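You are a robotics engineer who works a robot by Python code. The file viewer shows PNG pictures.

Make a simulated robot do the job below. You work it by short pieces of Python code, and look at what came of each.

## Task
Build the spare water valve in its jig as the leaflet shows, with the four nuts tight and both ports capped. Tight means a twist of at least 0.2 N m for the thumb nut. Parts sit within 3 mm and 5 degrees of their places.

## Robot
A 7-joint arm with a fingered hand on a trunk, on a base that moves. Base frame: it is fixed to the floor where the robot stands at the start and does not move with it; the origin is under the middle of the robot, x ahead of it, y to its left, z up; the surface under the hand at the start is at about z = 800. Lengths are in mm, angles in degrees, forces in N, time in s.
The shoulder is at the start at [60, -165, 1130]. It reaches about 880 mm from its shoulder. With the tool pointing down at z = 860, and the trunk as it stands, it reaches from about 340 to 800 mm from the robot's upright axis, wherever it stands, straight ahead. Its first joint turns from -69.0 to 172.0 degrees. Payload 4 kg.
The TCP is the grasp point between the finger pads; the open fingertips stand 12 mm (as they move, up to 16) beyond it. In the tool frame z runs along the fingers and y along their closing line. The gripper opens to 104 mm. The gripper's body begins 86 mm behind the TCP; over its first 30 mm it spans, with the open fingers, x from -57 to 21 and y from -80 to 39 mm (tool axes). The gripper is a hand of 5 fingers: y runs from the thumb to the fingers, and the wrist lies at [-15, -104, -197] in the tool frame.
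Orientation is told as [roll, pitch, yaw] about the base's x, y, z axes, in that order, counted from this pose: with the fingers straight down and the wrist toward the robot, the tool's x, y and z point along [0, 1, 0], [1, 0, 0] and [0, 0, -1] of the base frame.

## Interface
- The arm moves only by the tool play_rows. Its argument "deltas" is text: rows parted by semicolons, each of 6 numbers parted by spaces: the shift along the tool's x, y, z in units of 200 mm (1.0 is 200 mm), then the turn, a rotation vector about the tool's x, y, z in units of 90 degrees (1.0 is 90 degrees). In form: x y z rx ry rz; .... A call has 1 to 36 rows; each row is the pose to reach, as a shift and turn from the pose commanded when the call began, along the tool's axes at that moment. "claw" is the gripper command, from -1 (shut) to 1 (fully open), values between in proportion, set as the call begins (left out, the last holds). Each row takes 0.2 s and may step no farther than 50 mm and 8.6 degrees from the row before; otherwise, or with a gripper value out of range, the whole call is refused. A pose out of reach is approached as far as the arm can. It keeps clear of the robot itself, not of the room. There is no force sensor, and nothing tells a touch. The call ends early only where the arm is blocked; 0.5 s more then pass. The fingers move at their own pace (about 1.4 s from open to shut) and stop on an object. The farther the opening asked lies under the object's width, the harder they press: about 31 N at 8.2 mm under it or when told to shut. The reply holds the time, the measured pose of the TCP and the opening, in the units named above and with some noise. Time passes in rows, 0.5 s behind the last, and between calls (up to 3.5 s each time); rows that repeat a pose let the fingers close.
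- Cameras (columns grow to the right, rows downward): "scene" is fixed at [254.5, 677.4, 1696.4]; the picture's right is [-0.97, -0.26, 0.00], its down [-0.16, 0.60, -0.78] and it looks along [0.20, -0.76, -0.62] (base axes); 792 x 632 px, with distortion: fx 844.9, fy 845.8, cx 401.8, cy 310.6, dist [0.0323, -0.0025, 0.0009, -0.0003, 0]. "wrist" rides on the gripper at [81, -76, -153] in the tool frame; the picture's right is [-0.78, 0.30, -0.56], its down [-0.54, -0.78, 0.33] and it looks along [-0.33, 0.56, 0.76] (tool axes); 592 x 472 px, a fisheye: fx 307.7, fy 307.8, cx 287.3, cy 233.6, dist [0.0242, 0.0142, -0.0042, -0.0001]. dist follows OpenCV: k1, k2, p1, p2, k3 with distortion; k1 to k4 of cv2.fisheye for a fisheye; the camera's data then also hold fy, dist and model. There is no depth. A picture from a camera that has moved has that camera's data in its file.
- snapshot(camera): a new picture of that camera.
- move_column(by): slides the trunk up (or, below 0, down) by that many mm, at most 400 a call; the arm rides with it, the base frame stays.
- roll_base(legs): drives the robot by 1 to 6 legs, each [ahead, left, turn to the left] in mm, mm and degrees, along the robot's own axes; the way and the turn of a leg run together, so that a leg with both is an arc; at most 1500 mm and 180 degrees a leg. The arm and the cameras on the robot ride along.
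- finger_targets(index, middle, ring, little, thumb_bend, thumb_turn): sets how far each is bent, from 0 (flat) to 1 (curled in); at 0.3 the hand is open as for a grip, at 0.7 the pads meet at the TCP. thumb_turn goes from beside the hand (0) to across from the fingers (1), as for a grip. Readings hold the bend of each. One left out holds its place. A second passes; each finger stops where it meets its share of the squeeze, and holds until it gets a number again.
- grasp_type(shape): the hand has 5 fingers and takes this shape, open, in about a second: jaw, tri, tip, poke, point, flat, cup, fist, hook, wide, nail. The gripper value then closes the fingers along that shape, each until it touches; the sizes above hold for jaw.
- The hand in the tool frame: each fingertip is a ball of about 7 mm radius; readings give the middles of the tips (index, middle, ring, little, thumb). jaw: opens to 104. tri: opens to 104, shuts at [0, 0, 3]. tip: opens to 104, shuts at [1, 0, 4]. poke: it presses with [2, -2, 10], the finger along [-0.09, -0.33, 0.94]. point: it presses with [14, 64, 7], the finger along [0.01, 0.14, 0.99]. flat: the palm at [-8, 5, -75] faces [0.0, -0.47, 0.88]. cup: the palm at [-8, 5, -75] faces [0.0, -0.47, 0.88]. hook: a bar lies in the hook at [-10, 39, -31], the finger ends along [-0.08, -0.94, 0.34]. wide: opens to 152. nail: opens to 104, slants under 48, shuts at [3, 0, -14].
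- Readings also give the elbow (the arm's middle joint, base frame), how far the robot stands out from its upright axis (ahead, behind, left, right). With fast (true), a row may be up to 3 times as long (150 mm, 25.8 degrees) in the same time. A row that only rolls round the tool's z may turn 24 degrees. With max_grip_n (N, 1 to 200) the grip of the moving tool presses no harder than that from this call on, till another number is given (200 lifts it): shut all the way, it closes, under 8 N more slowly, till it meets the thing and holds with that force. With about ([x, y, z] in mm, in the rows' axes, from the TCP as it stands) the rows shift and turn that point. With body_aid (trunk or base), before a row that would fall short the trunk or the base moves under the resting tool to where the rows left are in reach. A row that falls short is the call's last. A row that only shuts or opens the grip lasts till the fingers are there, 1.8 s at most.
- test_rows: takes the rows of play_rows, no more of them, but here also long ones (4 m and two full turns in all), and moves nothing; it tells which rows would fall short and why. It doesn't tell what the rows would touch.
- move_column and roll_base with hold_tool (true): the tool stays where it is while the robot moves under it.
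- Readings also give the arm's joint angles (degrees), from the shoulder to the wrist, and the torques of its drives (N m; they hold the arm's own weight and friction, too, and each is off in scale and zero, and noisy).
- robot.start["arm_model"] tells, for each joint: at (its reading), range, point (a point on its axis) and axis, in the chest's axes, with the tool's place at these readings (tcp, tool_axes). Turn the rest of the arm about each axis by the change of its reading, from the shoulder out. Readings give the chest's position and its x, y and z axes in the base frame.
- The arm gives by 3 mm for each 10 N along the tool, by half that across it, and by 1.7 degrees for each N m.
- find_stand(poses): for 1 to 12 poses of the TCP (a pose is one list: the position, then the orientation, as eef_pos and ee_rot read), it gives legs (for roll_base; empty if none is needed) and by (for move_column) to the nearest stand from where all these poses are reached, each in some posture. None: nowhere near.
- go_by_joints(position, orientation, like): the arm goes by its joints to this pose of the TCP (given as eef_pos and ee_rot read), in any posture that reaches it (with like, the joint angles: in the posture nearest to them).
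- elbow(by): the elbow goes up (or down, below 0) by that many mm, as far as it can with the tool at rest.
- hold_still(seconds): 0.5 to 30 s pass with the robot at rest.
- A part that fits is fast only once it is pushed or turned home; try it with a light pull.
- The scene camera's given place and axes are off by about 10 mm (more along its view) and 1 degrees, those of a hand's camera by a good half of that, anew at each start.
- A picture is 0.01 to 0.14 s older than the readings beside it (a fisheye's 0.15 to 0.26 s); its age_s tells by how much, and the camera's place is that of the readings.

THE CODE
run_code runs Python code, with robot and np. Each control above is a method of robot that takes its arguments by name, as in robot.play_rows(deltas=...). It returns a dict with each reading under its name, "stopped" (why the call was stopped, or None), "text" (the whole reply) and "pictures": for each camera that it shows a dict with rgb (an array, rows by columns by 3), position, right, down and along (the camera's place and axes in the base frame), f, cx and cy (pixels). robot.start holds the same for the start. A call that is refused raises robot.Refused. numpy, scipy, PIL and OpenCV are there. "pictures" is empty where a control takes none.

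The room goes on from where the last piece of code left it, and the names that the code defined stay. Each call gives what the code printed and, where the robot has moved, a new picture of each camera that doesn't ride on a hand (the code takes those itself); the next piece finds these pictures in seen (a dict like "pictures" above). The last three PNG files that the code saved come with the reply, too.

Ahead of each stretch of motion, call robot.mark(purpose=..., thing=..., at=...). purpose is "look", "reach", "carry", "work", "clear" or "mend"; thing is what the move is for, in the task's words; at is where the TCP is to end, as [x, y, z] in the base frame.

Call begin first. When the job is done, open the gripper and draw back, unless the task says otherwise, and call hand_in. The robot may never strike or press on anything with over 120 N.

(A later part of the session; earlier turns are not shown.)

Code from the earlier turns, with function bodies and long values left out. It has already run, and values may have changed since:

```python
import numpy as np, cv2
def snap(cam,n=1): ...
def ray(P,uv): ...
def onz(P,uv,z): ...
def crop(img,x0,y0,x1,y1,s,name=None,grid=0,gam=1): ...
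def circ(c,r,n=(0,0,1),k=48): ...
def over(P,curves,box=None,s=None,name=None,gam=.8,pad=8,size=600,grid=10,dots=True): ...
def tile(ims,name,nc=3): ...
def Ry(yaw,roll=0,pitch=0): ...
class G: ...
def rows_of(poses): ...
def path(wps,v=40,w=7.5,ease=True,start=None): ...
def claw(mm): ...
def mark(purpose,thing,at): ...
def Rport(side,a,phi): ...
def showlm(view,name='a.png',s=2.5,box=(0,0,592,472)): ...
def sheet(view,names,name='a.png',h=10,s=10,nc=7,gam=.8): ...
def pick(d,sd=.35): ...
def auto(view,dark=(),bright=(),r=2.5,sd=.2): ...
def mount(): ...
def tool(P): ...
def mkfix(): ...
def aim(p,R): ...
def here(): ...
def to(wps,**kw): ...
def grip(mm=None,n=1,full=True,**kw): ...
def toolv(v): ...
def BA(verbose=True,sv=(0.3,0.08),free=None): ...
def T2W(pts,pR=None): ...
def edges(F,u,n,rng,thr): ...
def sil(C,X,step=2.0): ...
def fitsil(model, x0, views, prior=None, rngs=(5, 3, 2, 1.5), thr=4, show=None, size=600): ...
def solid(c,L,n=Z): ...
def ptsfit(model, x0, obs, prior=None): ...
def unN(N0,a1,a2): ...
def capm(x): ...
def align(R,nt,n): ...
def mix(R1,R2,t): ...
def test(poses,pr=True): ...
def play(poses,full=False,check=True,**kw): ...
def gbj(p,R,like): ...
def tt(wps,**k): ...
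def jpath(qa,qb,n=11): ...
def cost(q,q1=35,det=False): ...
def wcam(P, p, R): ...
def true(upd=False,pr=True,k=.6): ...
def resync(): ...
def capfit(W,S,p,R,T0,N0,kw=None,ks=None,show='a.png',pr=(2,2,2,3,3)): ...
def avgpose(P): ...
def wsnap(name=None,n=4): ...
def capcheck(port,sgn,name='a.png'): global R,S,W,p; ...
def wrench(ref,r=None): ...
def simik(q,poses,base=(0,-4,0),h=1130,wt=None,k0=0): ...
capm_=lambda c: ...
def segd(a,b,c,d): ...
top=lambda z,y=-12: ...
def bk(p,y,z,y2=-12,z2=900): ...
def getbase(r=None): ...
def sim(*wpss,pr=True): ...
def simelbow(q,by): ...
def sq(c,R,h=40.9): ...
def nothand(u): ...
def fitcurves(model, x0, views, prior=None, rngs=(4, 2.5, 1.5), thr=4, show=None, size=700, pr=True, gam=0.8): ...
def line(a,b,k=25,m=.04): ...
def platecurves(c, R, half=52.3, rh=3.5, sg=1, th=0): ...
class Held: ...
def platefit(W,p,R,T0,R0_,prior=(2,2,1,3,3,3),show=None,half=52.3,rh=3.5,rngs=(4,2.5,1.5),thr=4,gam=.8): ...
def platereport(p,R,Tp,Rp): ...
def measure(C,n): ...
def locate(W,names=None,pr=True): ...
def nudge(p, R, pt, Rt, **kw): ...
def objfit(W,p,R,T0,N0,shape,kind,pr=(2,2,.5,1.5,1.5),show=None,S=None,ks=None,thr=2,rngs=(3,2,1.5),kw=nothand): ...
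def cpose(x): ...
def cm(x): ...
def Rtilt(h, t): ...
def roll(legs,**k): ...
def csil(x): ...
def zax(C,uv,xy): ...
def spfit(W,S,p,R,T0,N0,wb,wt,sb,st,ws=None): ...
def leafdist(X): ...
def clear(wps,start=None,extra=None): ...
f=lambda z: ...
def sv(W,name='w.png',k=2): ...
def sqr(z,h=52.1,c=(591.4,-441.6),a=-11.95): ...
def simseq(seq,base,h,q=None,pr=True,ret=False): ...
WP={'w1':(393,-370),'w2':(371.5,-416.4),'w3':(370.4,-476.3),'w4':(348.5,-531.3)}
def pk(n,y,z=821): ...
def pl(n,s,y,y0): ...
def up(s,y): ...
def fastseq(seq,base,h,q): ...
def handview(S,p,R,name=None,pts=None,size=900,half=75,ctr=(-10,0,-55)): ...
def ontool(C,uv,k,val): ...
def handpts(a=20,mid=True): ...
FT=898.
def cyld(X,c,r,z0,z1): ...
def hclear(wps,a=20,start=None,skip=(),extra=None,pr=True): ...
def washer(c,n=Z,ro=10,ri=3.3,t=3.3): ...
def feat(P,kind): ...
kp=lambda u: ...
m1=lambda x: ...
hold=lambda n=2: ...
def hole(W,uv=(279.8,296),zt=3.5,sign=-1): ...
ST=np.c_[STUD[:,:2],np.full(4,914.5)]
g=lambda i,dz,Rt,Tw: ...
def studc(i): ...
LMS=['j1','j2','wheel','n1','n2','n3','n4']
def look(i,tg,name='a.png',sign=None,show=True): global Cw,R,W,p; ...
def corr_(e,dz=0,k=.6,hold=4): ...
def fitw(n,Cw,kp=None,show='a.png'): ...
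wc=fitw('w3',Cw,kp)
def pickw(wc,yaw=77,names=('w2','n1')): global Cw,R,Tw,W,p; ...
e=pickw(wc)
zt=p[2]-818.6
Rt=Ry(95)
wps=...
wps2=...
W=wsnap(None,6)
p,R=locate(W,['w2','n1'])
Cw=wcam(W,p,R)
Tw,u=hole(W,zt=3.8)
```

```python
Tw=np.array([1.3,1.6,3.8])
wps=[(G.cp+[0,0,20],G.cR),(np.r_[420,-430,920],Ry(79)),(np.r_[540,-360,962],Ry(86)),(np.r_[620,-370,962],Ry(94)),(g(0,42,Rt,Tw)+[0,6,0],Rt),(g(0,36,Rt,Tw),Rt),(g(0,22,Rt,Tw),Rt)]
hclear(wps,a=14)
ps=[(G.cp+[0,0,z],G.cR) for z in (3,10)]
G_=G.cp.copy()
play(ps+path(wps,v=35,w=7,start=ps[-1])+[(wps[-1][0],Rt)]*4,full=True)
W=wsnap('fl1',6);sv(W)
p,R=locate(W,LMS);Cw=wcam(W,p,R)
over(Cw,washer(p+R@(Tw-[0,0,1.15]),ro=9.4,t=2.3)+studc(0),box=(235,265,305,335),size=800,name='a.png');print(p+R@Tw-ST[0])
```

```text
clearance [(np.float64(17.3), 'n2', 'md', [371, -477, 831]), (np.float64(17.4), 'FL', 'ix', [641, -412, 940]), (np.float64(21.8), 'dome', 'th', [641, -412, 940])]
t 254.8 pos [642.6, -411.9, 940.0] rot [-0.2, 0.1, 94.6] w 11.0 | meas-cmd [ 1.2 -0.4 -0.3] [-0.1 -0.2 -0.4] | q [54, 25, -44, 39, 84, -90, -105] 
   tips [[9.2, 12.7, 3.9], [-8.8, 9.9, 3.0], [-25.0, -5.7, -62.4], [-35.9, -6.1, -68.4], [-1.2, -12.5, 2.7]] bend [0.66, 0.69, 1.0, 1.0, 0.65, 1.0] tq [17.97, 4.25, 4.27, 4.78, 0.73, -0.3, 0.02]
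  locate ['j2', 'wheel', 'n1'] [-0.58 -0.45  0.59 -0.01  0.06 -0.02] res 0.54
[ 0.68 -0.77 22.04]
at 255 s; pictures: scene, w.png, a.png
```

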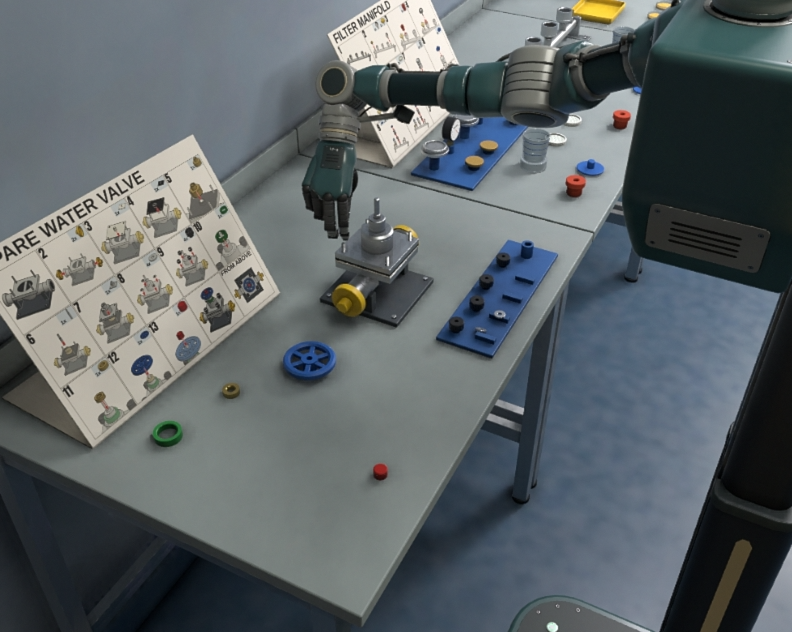

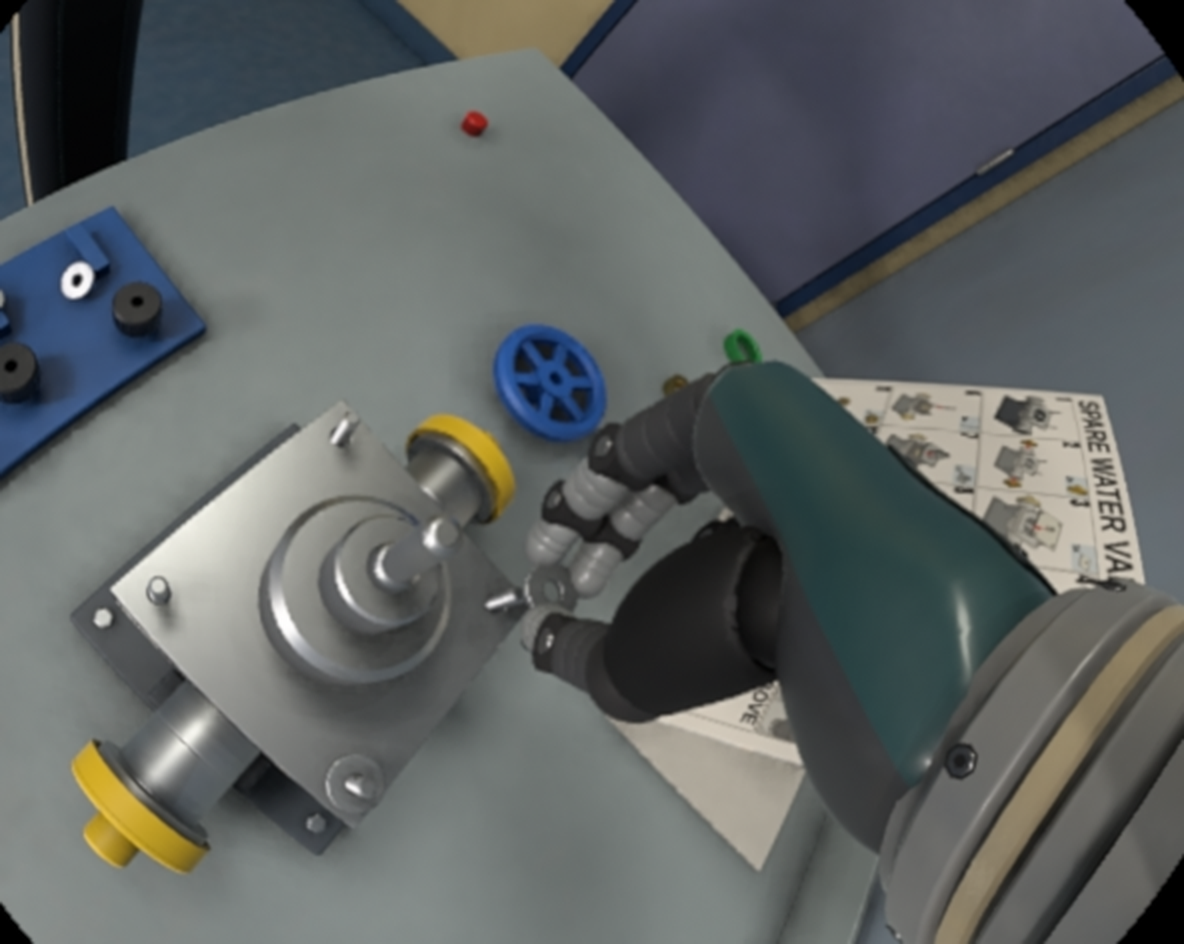

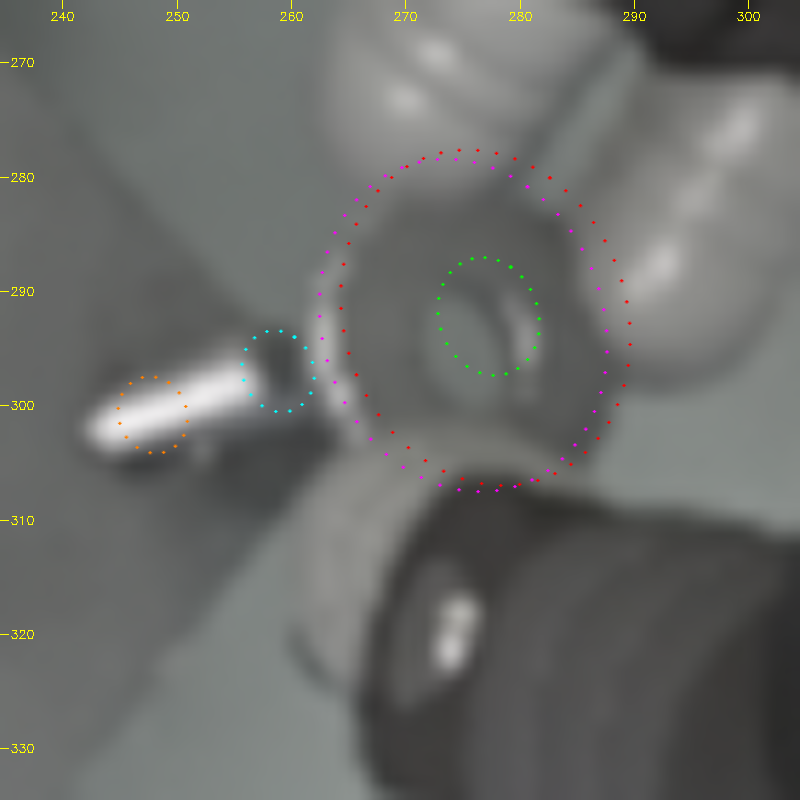

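```python
W=wsnap('fl1',10);S=snap('scene',10);p,R=locate(W,LMS);Cw=wcam(W,p,R)
im=W['rgb'];a=np.clip((im-50)*2.6,0,255)
A=crop(a,255,272,300,317,18,None,5,.9)
B=handview(S,p,R,None,pts=[circ(Tw,9.4)],half=16,size=810,ctr=(0,0,0))
tile([A,B],'a.png')
```

```text
locate ['j2', 'wheel', 'n1'] [-0.58 -0.45  0.59 -0.01  0.06 -0.02] res 0.54
at 255 s; pictures: a.png
```

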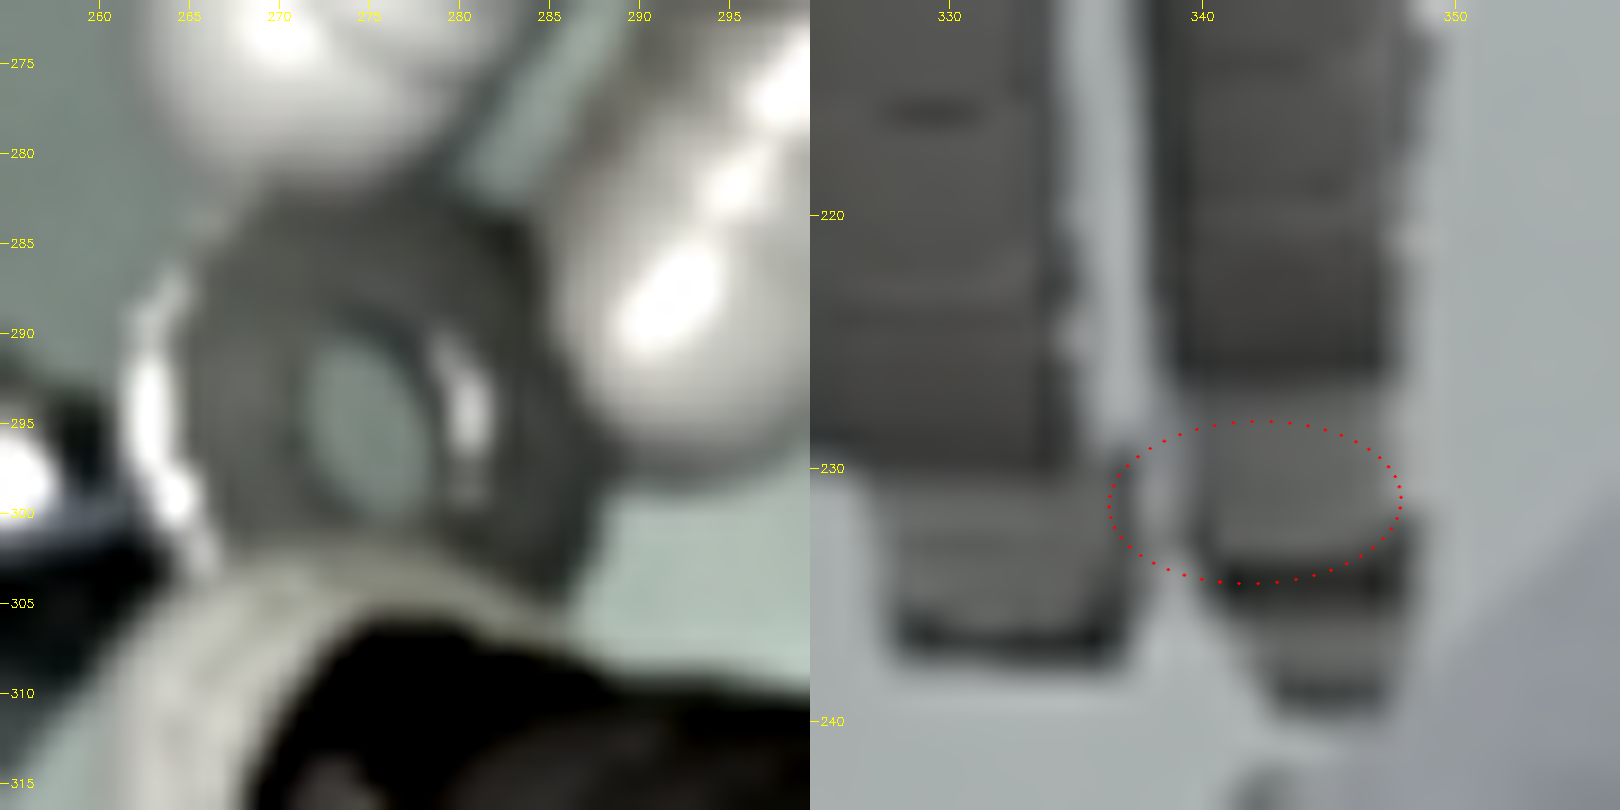

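```python
def toolpt(W,uv,zt):
    Ct=wcam(W,np.zeros(3),np.eye(3));d=ray(Ct,uv)[0];o=Ct['position'];return o+d*(zt-o[2])/d[2]
Tw=toolpt(W,(274.9,295.3),4.8);print(Tw)
st=onz(Cw,(258.6,297.1),914.5)[0];print(st-ST[0]);tg=(st*.7+ST[0]*.3)
e=p+R@Tw-tg;print(e)
c0=G.cp-np.r_[e[:2]*.75,0];dz=e[2]-3.2
play([(G.cp*(1-t)+c0*t-[0,0,dz*s],G.cR) for t,s in ((.5,.2),(1,.5),(1,.8),(1,1),(1,1),(1,1),(1,1),(1,1))],full=True)
look(0,tg,show=False)
def zoom(W,name,cur=[]):
    Cw=wcam(W,p,R);Q=dict(Cw);m=np.percentile(W['rgb'][285:305,268:290],5);Q['rgb']=np.clip((W['rgb']-m+22)*2.4,0,255)
    return over(Q,cur,box=(255,272,300,317),s=18,name=name,gam=.9,grid=5)
zoom(W,'a.png',[circ(p+R@Tw,3.4,k=16),circ(tg,2.5,k=16)]);
```

```text
[ 1.11 -0.1   4.8 ]
[-0.14 -0.18  0.  ]
[ 1.1  -2.32 21.05]
t 256.9 pos [641.7, -410.5, 922.9] rot [-0.2, 0.2, 94.6] w 7.6 | meas-cmd [ 1.2 -0.7  0.5] [-0.2 -0.2 -0.4] | q [54, 23, -44, 36, 84, -88, -107] 
   tips [[9.2, 12.7, 3.9], [-8.1, 9.4, 3.8], [-25.0, -4.6, -60.9], [-37.1, -7.0, -67.0], [1.4, -12.7, 2.7]] bend [0.66, 0.69, 0.99, 1.0, 0.67, 1.0] tq [18.16, 4.37, 4.16, 4.61, 0.72, -0.33, -0.01]
  locate ['j1', 'j2', 'wheel', 'n1'] [-0.57 -0.19  0.3  -0.02  0.05 -0.05] res 1.05
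washer - stud [ 0.09 -0.51  3.73]
at 257 s; pictures: scene, a.png
```

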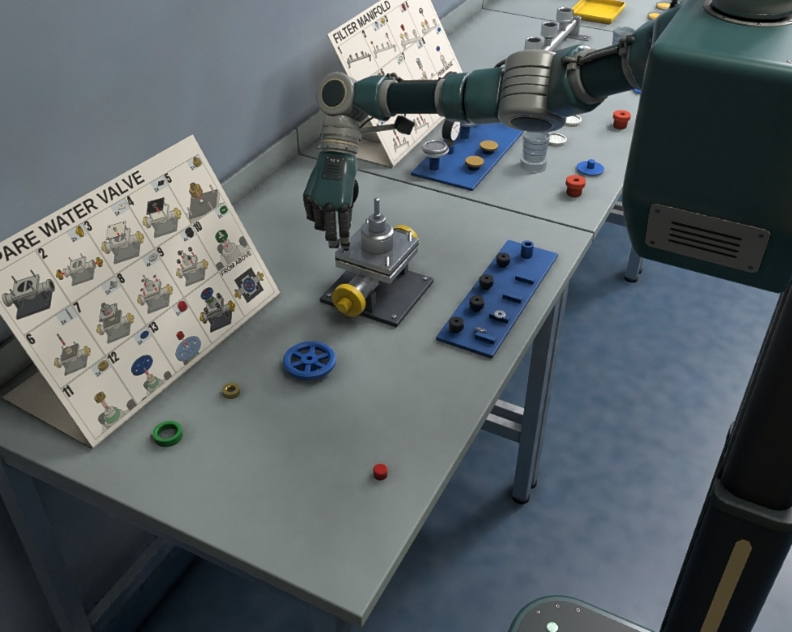

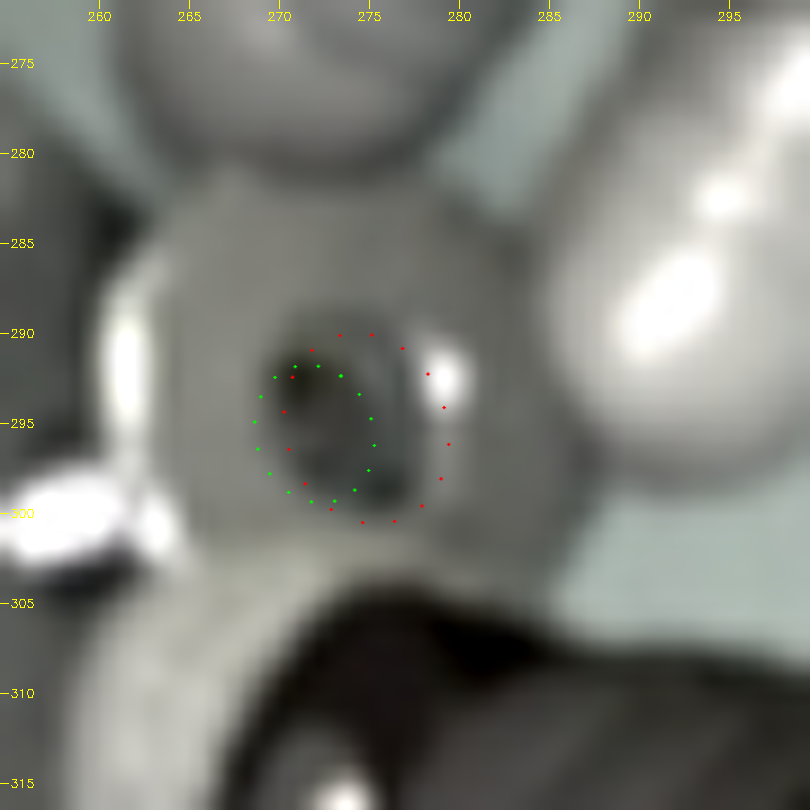

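```python
Tw=toolpt(W,(273.7,294.8),5.2);e=p+R@Tw-tg;print(Tw,e)
c0=G.cp-np.r_[e[:2]*.8,0]
play([(c0+[0,0,-z],G.cR) for z in (.5,1.5,3,5,7.5,9.5,9.5,9.5,9.5)],full=True)
look(0,tg,show=False)
zoom(W,'a.png',[circ(p+R@Tw,3.4,k=16),circ(tg,2.5,k=16)]);
```

```text
[ 1.82 -0.03  5.2 ] [-0.62 -0.49  3.32]
t 258.8 pos [642.4, -409.9, 912.6] rot [-0.2, 0.2, 94.6] w 7.7 | meas-cmd [ 1.4 -0.5 -0.3] [-0.2 -0.2 -0.4] | q [54, 22, -44, 32, 83, -88, -109] 
   tips [[9.2, 12.7, 3.9], [-8.1, 9.4, 3.8], [-25.2, -6.5, -57.0], [-36.5, -8.2, -62.5], [-0.7, -11.9, 2.9]] bend [0.67, 0.69, 0.96, 0.97, 0.67, 1.0] tq [18.82, 4.33, 4.08, 4.63, 0.69, -0.29, -0.05]
  locate ['j2', 'wheel', 'n1'] [-0.29  0.12  0.26 -0.    0.04 -0.04] res 0.62
washer - stud [ 0.13  0.51 -6.62]
at 259 s; pictures: scene, a.png
```

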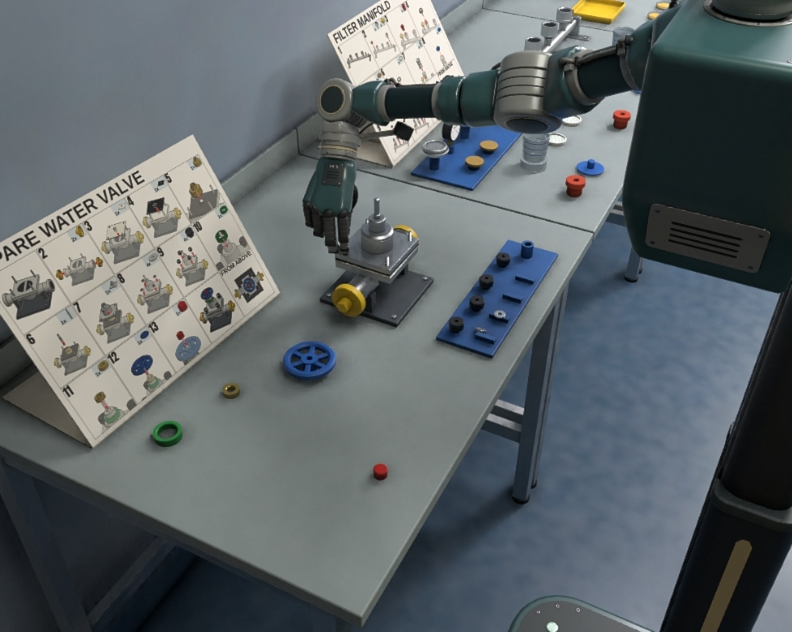

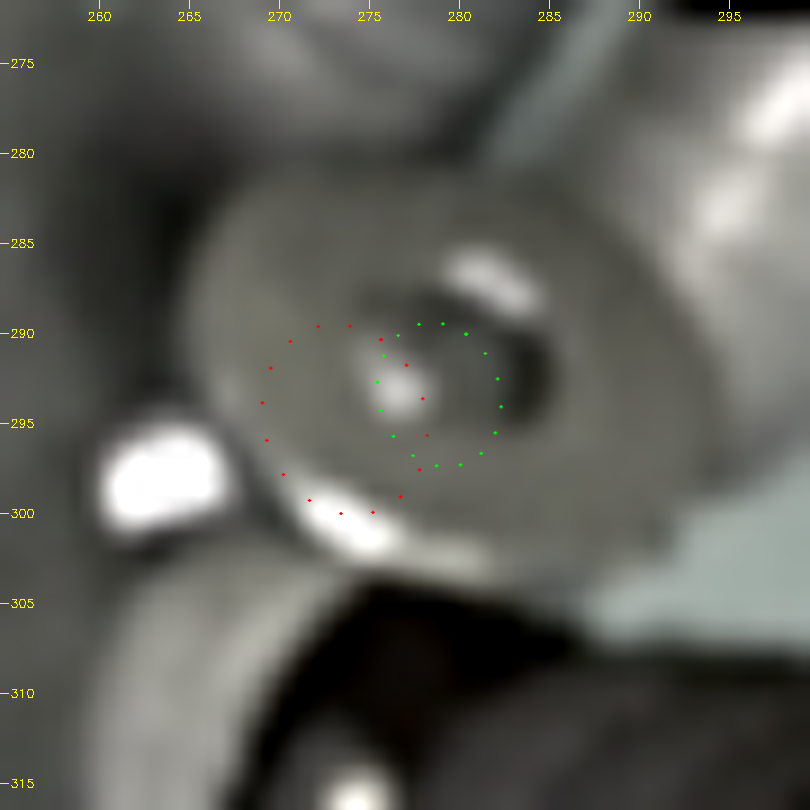

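```python
W=wsnap(None,12);S=snap('scene',10);p,R=locate(W,LMS);Cw=wcam(W,p,R)
Ct=wcam(W,np.zeros(3),np.eye(3))
def wm(x):
    n=np.array([np.tan(np.radians(x[3])),np.tan(np.radians(x[4])),-1]);n/=np.linalg.norm(n);c=x[:3]
    return [circ(c+1.1*n,9.4,n),circ(c-1.1*n,9.4,n),circ(c+1.1*n,3.5,n)]
obs=[(Ct,0,[(268,282),(280,281.3),(285,282.3),(289,284.8),(292.5,289),(294.5,294),(294,297.5),(265.5,285)]),(Ct,1,[(264.7,289),(267,295),(270.5,299.5),(275,303),(281,304.4),(287,304),(291.5,302)]),(Ct,2,[(274,289),(278,286.3),(282,286),(285,289),(285.5,293),(283.5,295.7),(279,296),(275,293.5)])]
x=ptsfit(wm,np.array([2,0,-1,0,25.]),obs,prior=[5,5,3,30,30])
print('stud in tool',R.T@(tg-p))
A=zoom(W,None,[p+c@R.T for c in wm(x)]+[circ(tg,2.5,k=16)])
B=handview(S,p,R,None,pts=wm(x)[:1],half=16,size=810,ctr=(0,0,0));tile([A,B],'a.png')
```

```text
locate ['j2', 'wheel', 'n1'] [-0.29  0.12  0.26  0.    0.04 -0.04] res 0.63
  ptsfit [ 1.67  0.73 -0.99 20.89 25.55] rms 0.63
stud in tool [ 1.98 -0.54 -1.42]
at 259 s; pictures: a.png
```

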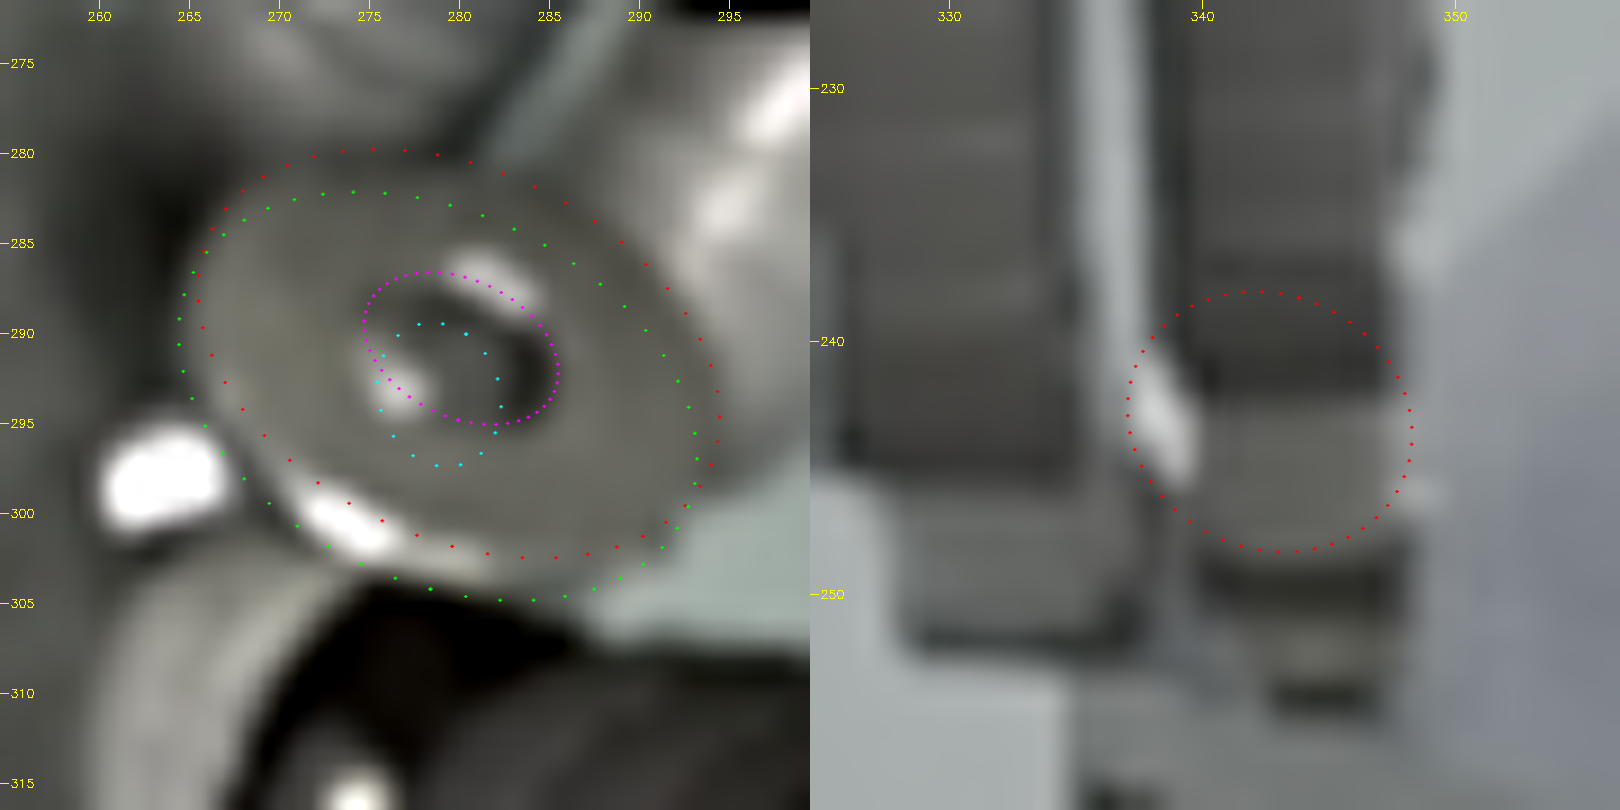

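```python
grip(19,n=3,full=True)
look(0,tg,show=False)
zoom(W,'a.png',[circ(np.r_[tg[:2],FT+2.3],9.4),circ(tg,2.5,k=16)]);
```

```text
t 260.0 pos [642.5, -410.0, 912.8] rot [-0.2, 0.2, 94.6] w 19.4 | meas-cmd [ 1.5 -0.6 -0.1] [-0.2 -0.2 -0.4] | q [54, 22, -44, 32, 83, -88, -109] 
   tips [[8.4, 16.7, 3.5], [-8.6, 16.3, 4.0], [-24.6, -7.4, -55.2], [-37.0, -8.1, -62.3], [0.3, -17.0, 2.6]] bend [0.63, 0.63, 0.95, 0.96, 0.63, 1.0] tq [18.22, 3.88, 3.49, 4.42, 0.73, -0.35, -0.06]
  locate ['j2', 'wheel', 'n1'] [-0.19  0.16  0.3   0.01  0.03 -0.03] res 0.64
washer - stud [ 0.39  0.41 -6.37]
at 260 s; pictures: scene, a.png
```

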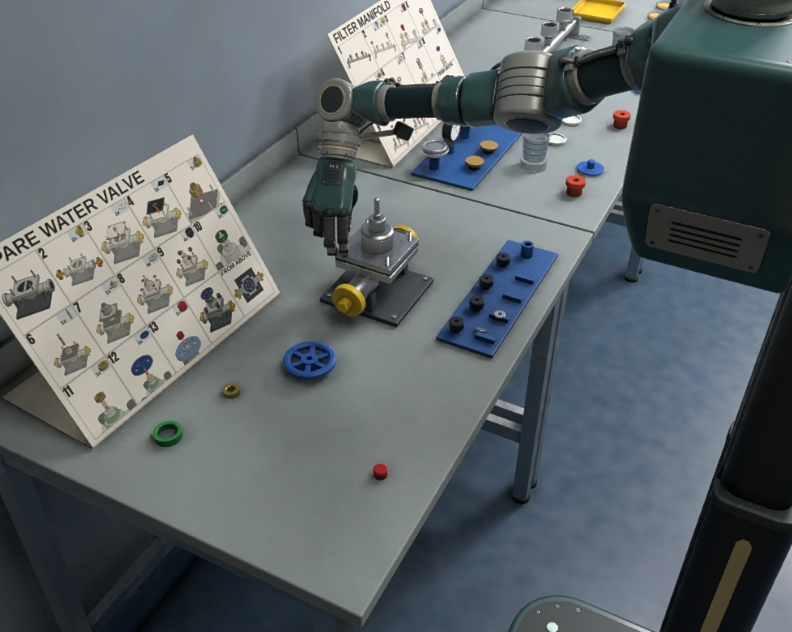

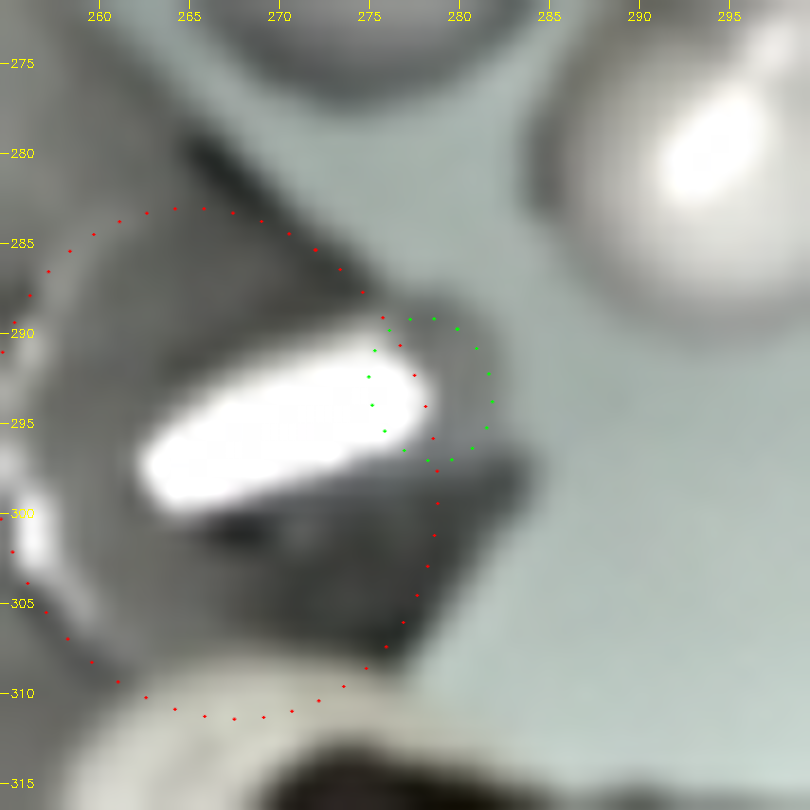

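```python
mark('reach','washer',[371.5,-416.4,822])
G.op=np.zeros(3);G.oR=np.eye(3)
wps=[(G.cp+[0,0,35],G.cR),(np.r_[620,-372,962],Ry(94)),(np.r_[540,-362,960],Ry(86)),(np.r_[400,-405,905],Ry(78)),(np.r_[WP['w2'],875],Ry(77)),(np.r_[WP['w2'],846],Ry(77))]
hclear(wps,a=23);sim(wps)
to(wps,v=38,w=7.5,hold=4,claw=claw(31))
W=wsnap('w2a',8);p,R=locate(W,['w2','n1']);Cw=wcam(W,p,R);print(p)
wc=fitw('w2',Cw,kp);sv(W)
```

```text
clearance [(np.float64(15.2), 'FL', 'th', [641, -409, 921]), (np.float64(17.8), 'dome', 'th', [641, -409, 921]), (np.float64(21.4), 'dome2', 'th', [641, -409, 921])]
  0      [-2, 58, -30, 95, 93, -58, -88] margin j6 24  elbz 1162 sp 172 elb [77, -554, 1185]
t 263.3 pos [371.2, -416.1, 844.4] rot [-0.2, -0.1, 77.0] w 31.8 | meas-cmd [-0.3  0.3 -1.6] [ 0.1 -0.2 -0. ] | q [0, 58, -32, 95, 93, -56, -87] 
[ 371.24 -416.01  844.49]
  fit [0.37 0.66] [(74, 0.13)]
at 263 s; pictures: scene, a.png, w.png
```

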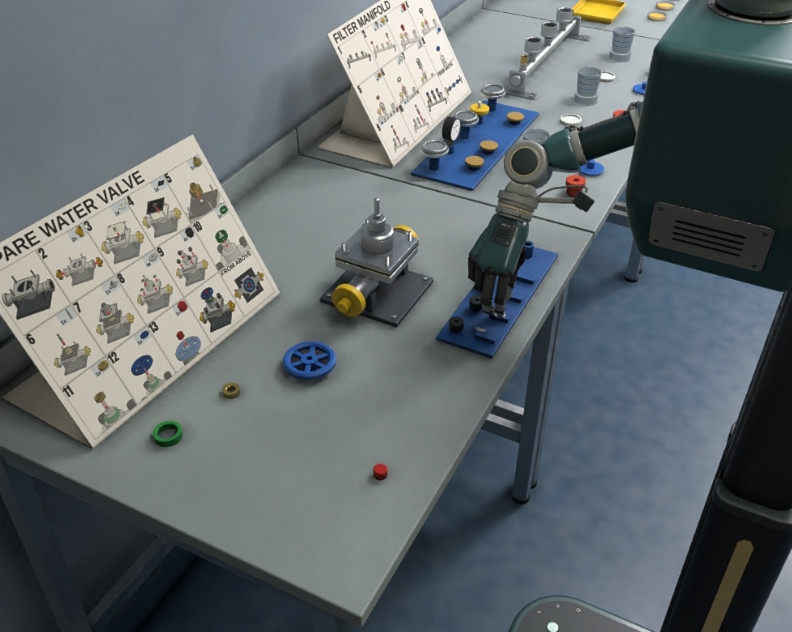

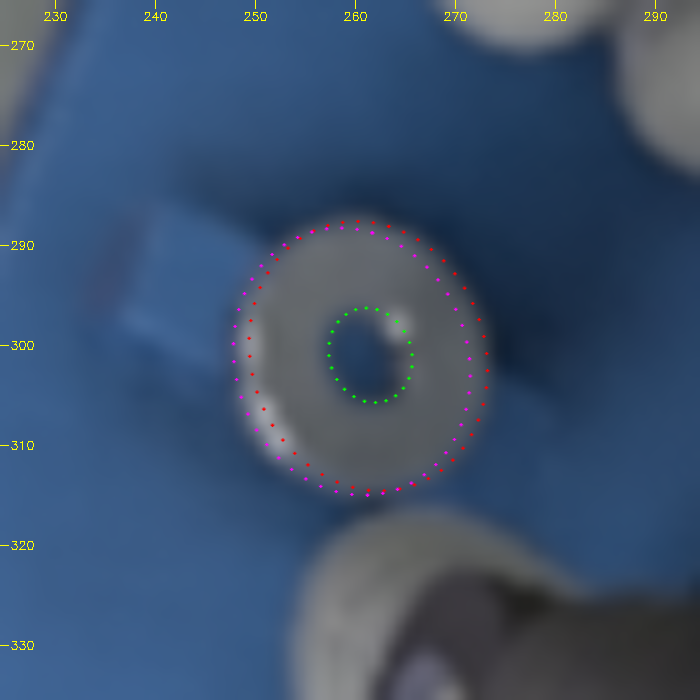

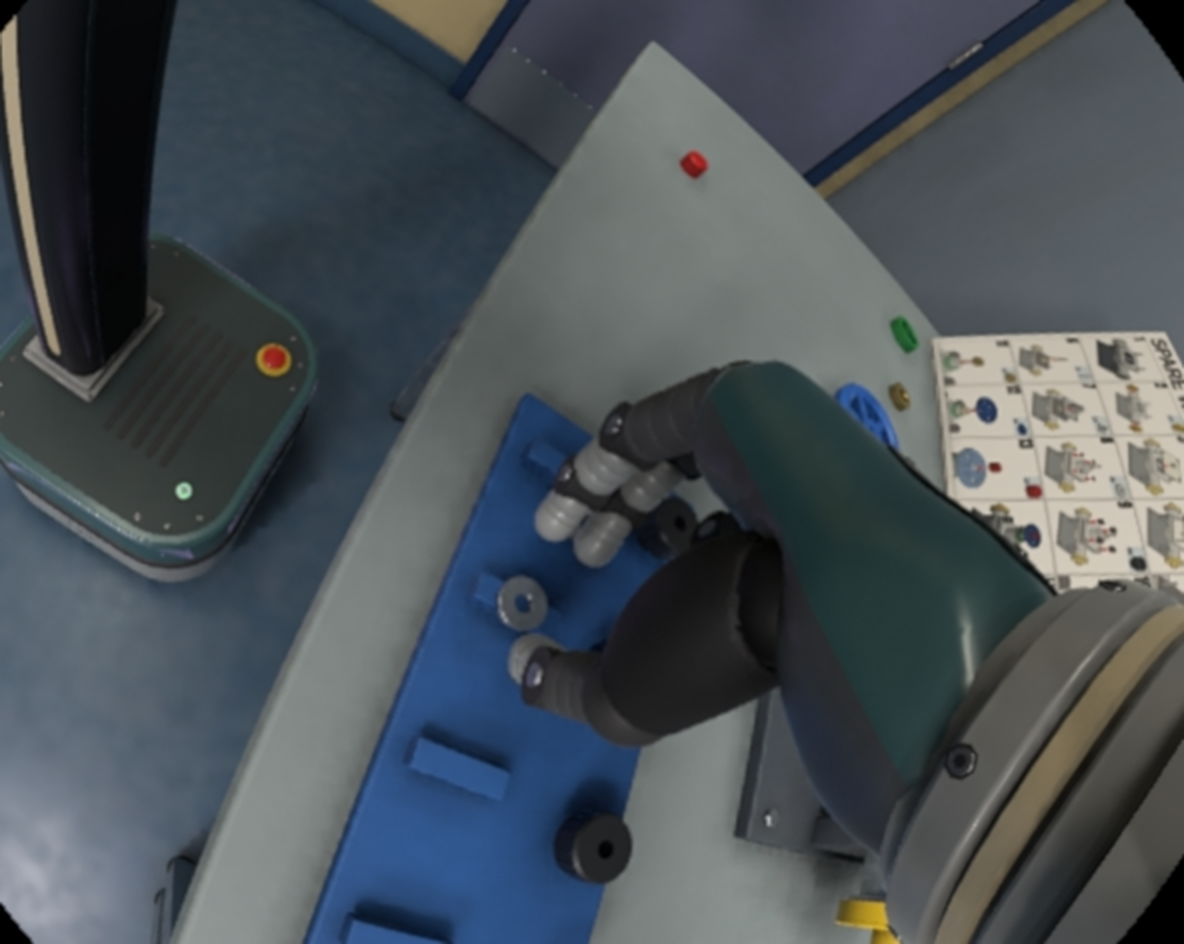

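```python
def pickw(wc,yaw=77,names=('n3','n4'),z=821.6):
    global W,p,R,Cw,Tw
    Rt=Ry(yaw);pt=np.r_[wc[:2],z]-Rt@np.r_[0,.3,0]
    G.op=p-G.cp; G.oR=R@G.cR.T
    to([(pt+[0,0,12],Rt),(pt,Rt)],v=9,hold=3)
    W=wsnap(None,4);p,R=locate(W,list(names));Cw=wcam(W,p,R);c=fitw('w2',Cw,None,None);e=p-pt-(c-wc);print('err',np.round(e,1))
    return e
e=pickw(wc)
if np.abs(e[:2]).max()>1.5 or abs(e[2])>.8:
    play([(G.cp-e*[.6,.6,.8],G.cR)]*2)
grip(12.3,n=3,max_grip_n=5)
W=wsnap(None,4);p,R=locate(W,['n3','n4']);Cw=wcam(W,p,R);zt=p[2]-818.6;print(zt)
Tw,u=hole(W,zt=zt);print(Tw,u)
over(Cw,washer(p+R@(Tw-[0,0,1.15]),ro=9.4,t=2.3),box=(245,255,315,325),size=700,name='a.png');
```

```text
t 264.8 pos [372.6, -415.9, 822.5] rot [-0.2, -0.1, 77.0] w 31.8 | meas-cmd [ 0.5  0.5 -0.6] [ 0.1 -0.4  0. ] | q [0, 56, -33, 91, 92, -56, -89] 
  locate ['n3'] [ 0.2   0.63  0.07 -0.   -0.    0.01] res 0.15
  fit [0.95 0.7 ] [(74, 0.14)]
err [1.  0.7 1.4]
t 265.3 pos [372.5, -415.8, 821.7] rot [-0.2, -0.1, 77.0] w 31.8 | meas-cmd [ 1.   1.  -0.3] [ 0.1 -0.4  0. ] | q [0, 56, -33, 91, 92, -56, -90] 
t 267.0 pos [372.4, -415.9, 821.6] rot [-0.2, -0.1, 77.0] w 13.9 | meas-cmd [ 0.9  0.9 -0.4] [ 0.1 -0.4  0. ] | q [0, 56, -33, 91, 92, -56, -90] 
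   tips [[8.9, 12.5, 3.6], [-8.6, 13.1, 3.6], [-25.2, -7.0, -62.3], [-35.7, -7.7, -67.3], [0.1, -15.4, 2.4]] bend [0.66, 0.65, 1.0, 1.0, 0.64, 1.0] tq [6.56, 11.43, 5.29, 4.31, 0.62, -0.07, 0.05]
  locate ['n3'] [ 0.56 -0.05  0.51 -0.01 -0.01  0.01] res 0.18
3.259787476580641
[0.29 0.97 3.26] [277.74 293.97]
at 267 s; pictures: scene, a.png
```

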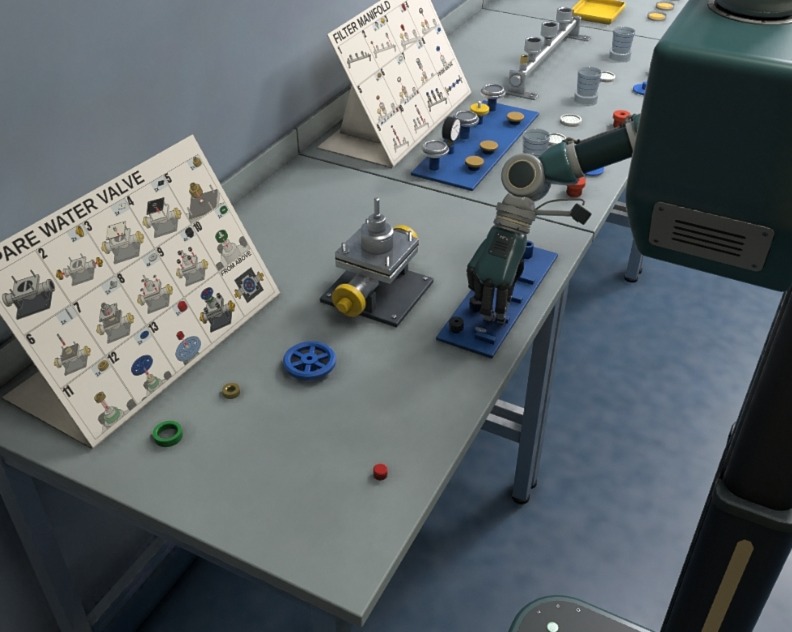

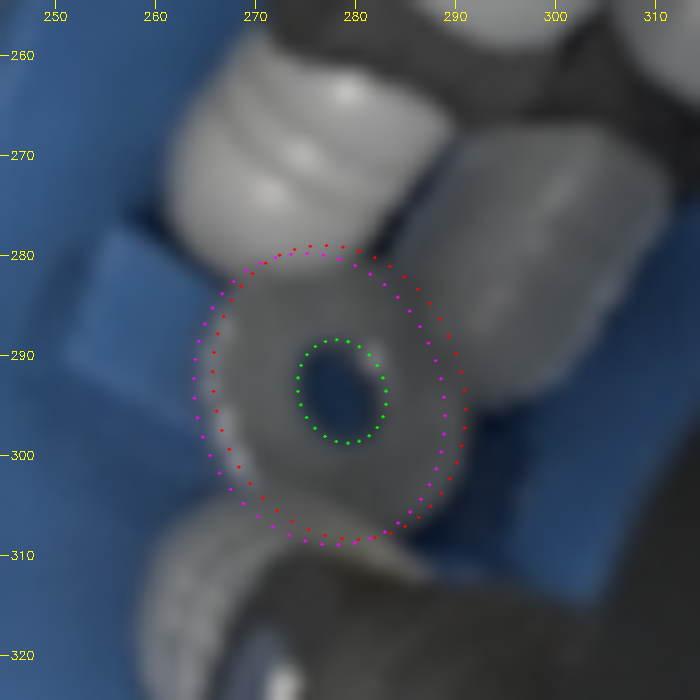

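```python
mark('carry','washer',[560,-393,913])
G.op=np.zeros(3);G.oR=np.eye(3)
Rt=Ry(70)
wps=[(G.cp+[0,0,24],G.cR),(np.r_[430,-400,920],Ry(75)),(np.r_[520,-385,960],Ry(71)),(g(1,42,Rt,Tw)+[-7,2,0],Rt),(g(1,36,Rt,Tw),Rt),(g(1,22,Rt,Tw),Rt)]
hclear(wps,a=14);hclear([(g(1,-6,Rt,Tw),Rt)],a=18,start=wps[-1],skip=('NL',))
ps=[(G.cp+[0,0,z],G.cR) for z in (3,10)]
play(ps+path(wps,v=35,w=7,start=ps[-1])+[(wps[-1][0],Rt)]*4,full=True)
W=wsnap('nl1',8);sv(W)
p,R=locate(W,LMS);Cw=wcam(W,p,R)
over(Cw,washer(p+R@(Tw-[0,0,1.15]),ro=9.4,t=2.3)+studc(1),box=(240,270,300,330),size=900,name='a.png');print(p+R@Tw-ST[1])
```

```text
clearance [(np.float64(17.4), 'dome', 'th', [560, -394, 940]), (np.float64(17.6), 'NL', 'ix', [560, -394, 940]), (np.float64(18.3), 'sp2', 'lt', [560, -394, 940])]
  clearance [(np.float64(9.2), 'neck', 'lt', [560, -394, 912]), (np.float64(10.0), 'dome', 'th', [560, -394, 912]), (np.float64(13.8), 'dome2', 'th', [560, -394, 912])]
t 270.5 pos [559.8, -394.9, 938.8] rot [-0.2, -0.1, 70.0] w 11.1 | meas-cmd [-0.1 -0.8 -1. ] [ 0.  -0.2 -0. ] | q [30, 43, -36, 82, 84, -72, -68] 
   tips [[8.9, 10.1, 4.5], [-9.4, 12.6, 4.1], [-24.9, -7.0, -58.7], [-37.1, -7.2, -65.0], [-0.5, -13.9, 3.0]] bend [0.67, 0.66, 0.97, 0.98, 0.65, 1.0] tq [13.15, 8.06, 6.22, 4.31, 0.72, 0.16, -0.01]
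  locate ['j1', 'j2', 'wheel', 'n1', 'n2', 'n3'] [-0.02  0.76  0.42  0.01  0.02 -0.04] res 0.54
[ 0.11  0.07 21.88]
at 271 s; pictures: scene, w.png, a.png
```

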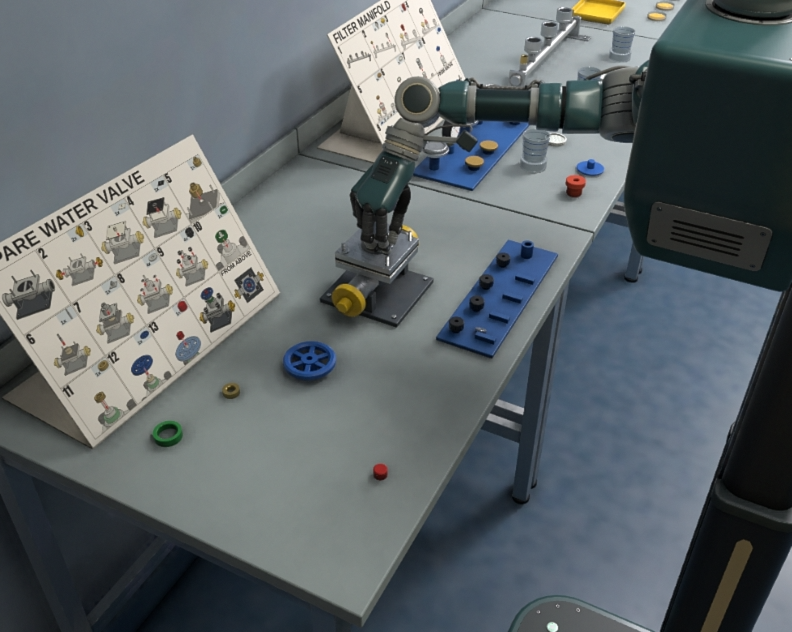

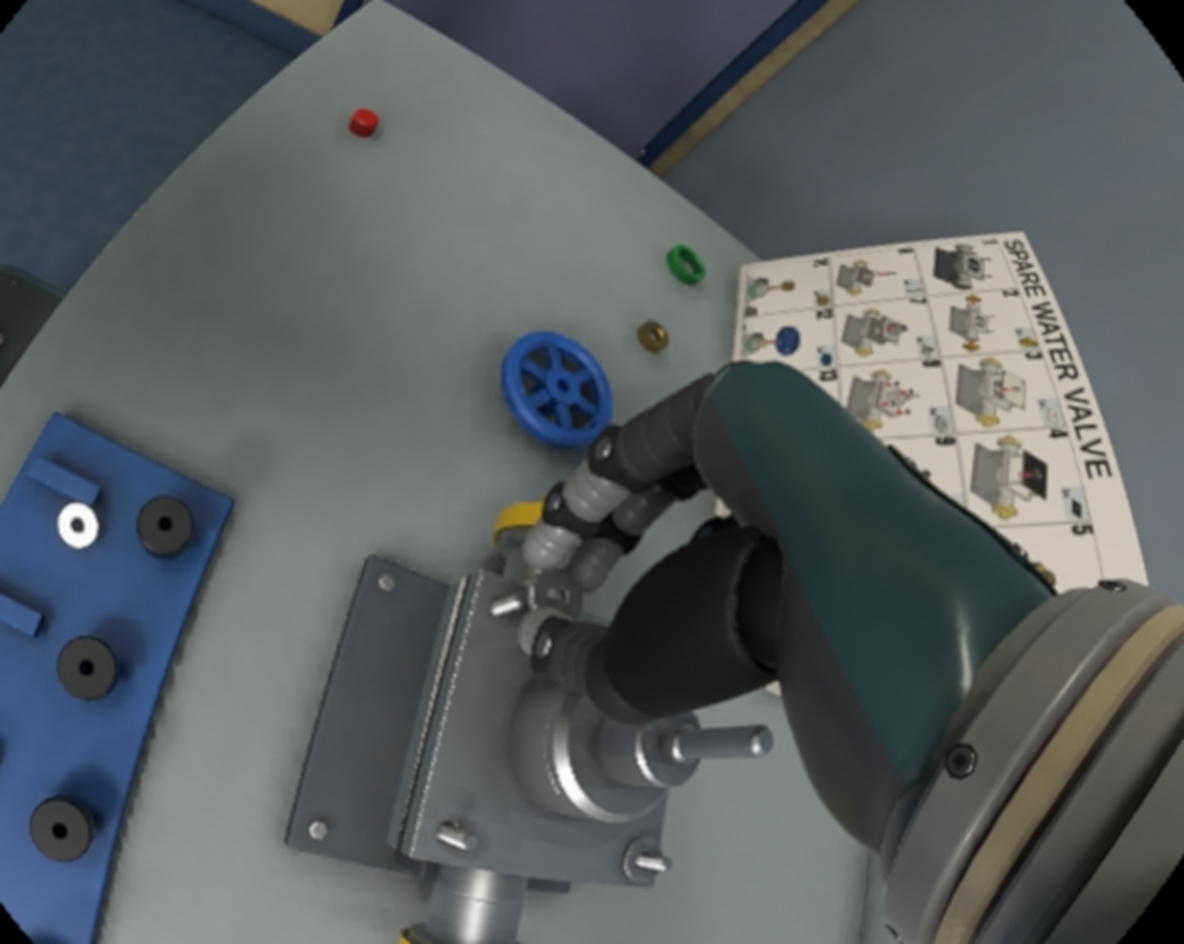

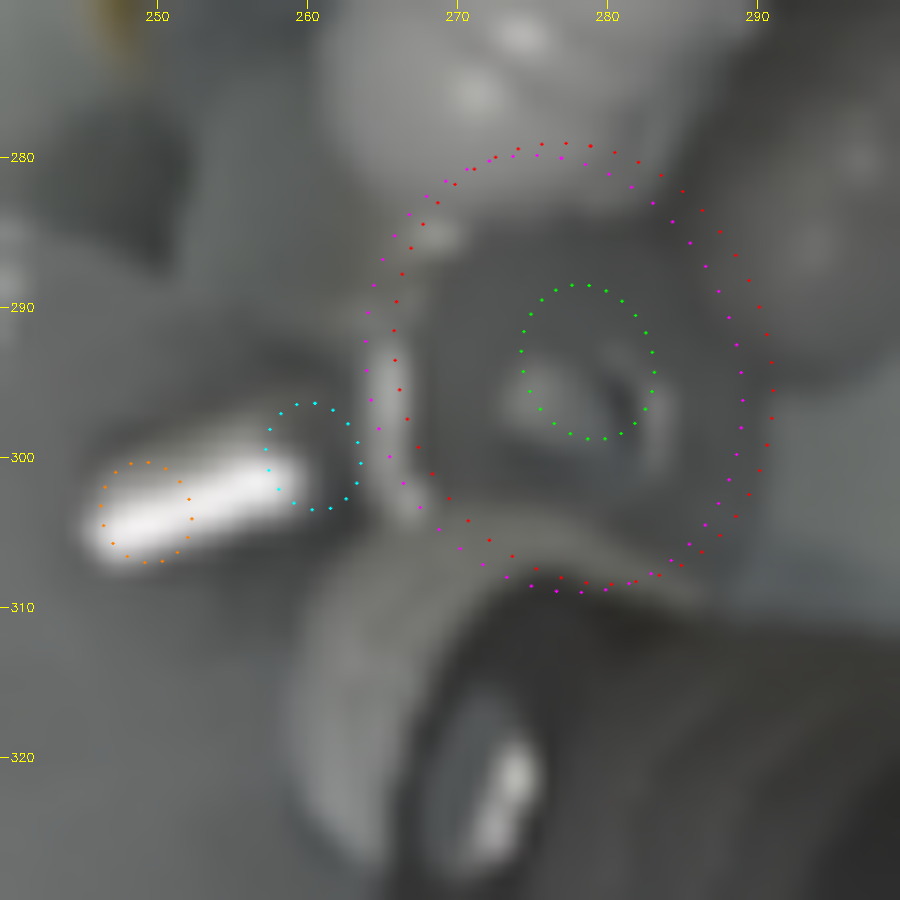

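```python
W=wsnap('nl1',16);S=snap('scene',10);p,R=locate(W,LMS);Cw=wcam(W,p,R)
a=np.clip((W['rgb']-45)*4,0,255)
A=crop(a,255,272,300,317,18,None,5,.9)
B=handview(S,p,R,None,pts=[circ(Tw,9.4)],half=16,size=810,ctr=(0,0,0))
tile([A,B],'a.png')
```

```text
locate ['j1', 'j2', 'wheel', 'n1', 'n2', 'n3'] [-0.02  0.76  0.43  0.01  0.02 -0.04] res 0.54
at 271 s; pictures: a.png
```

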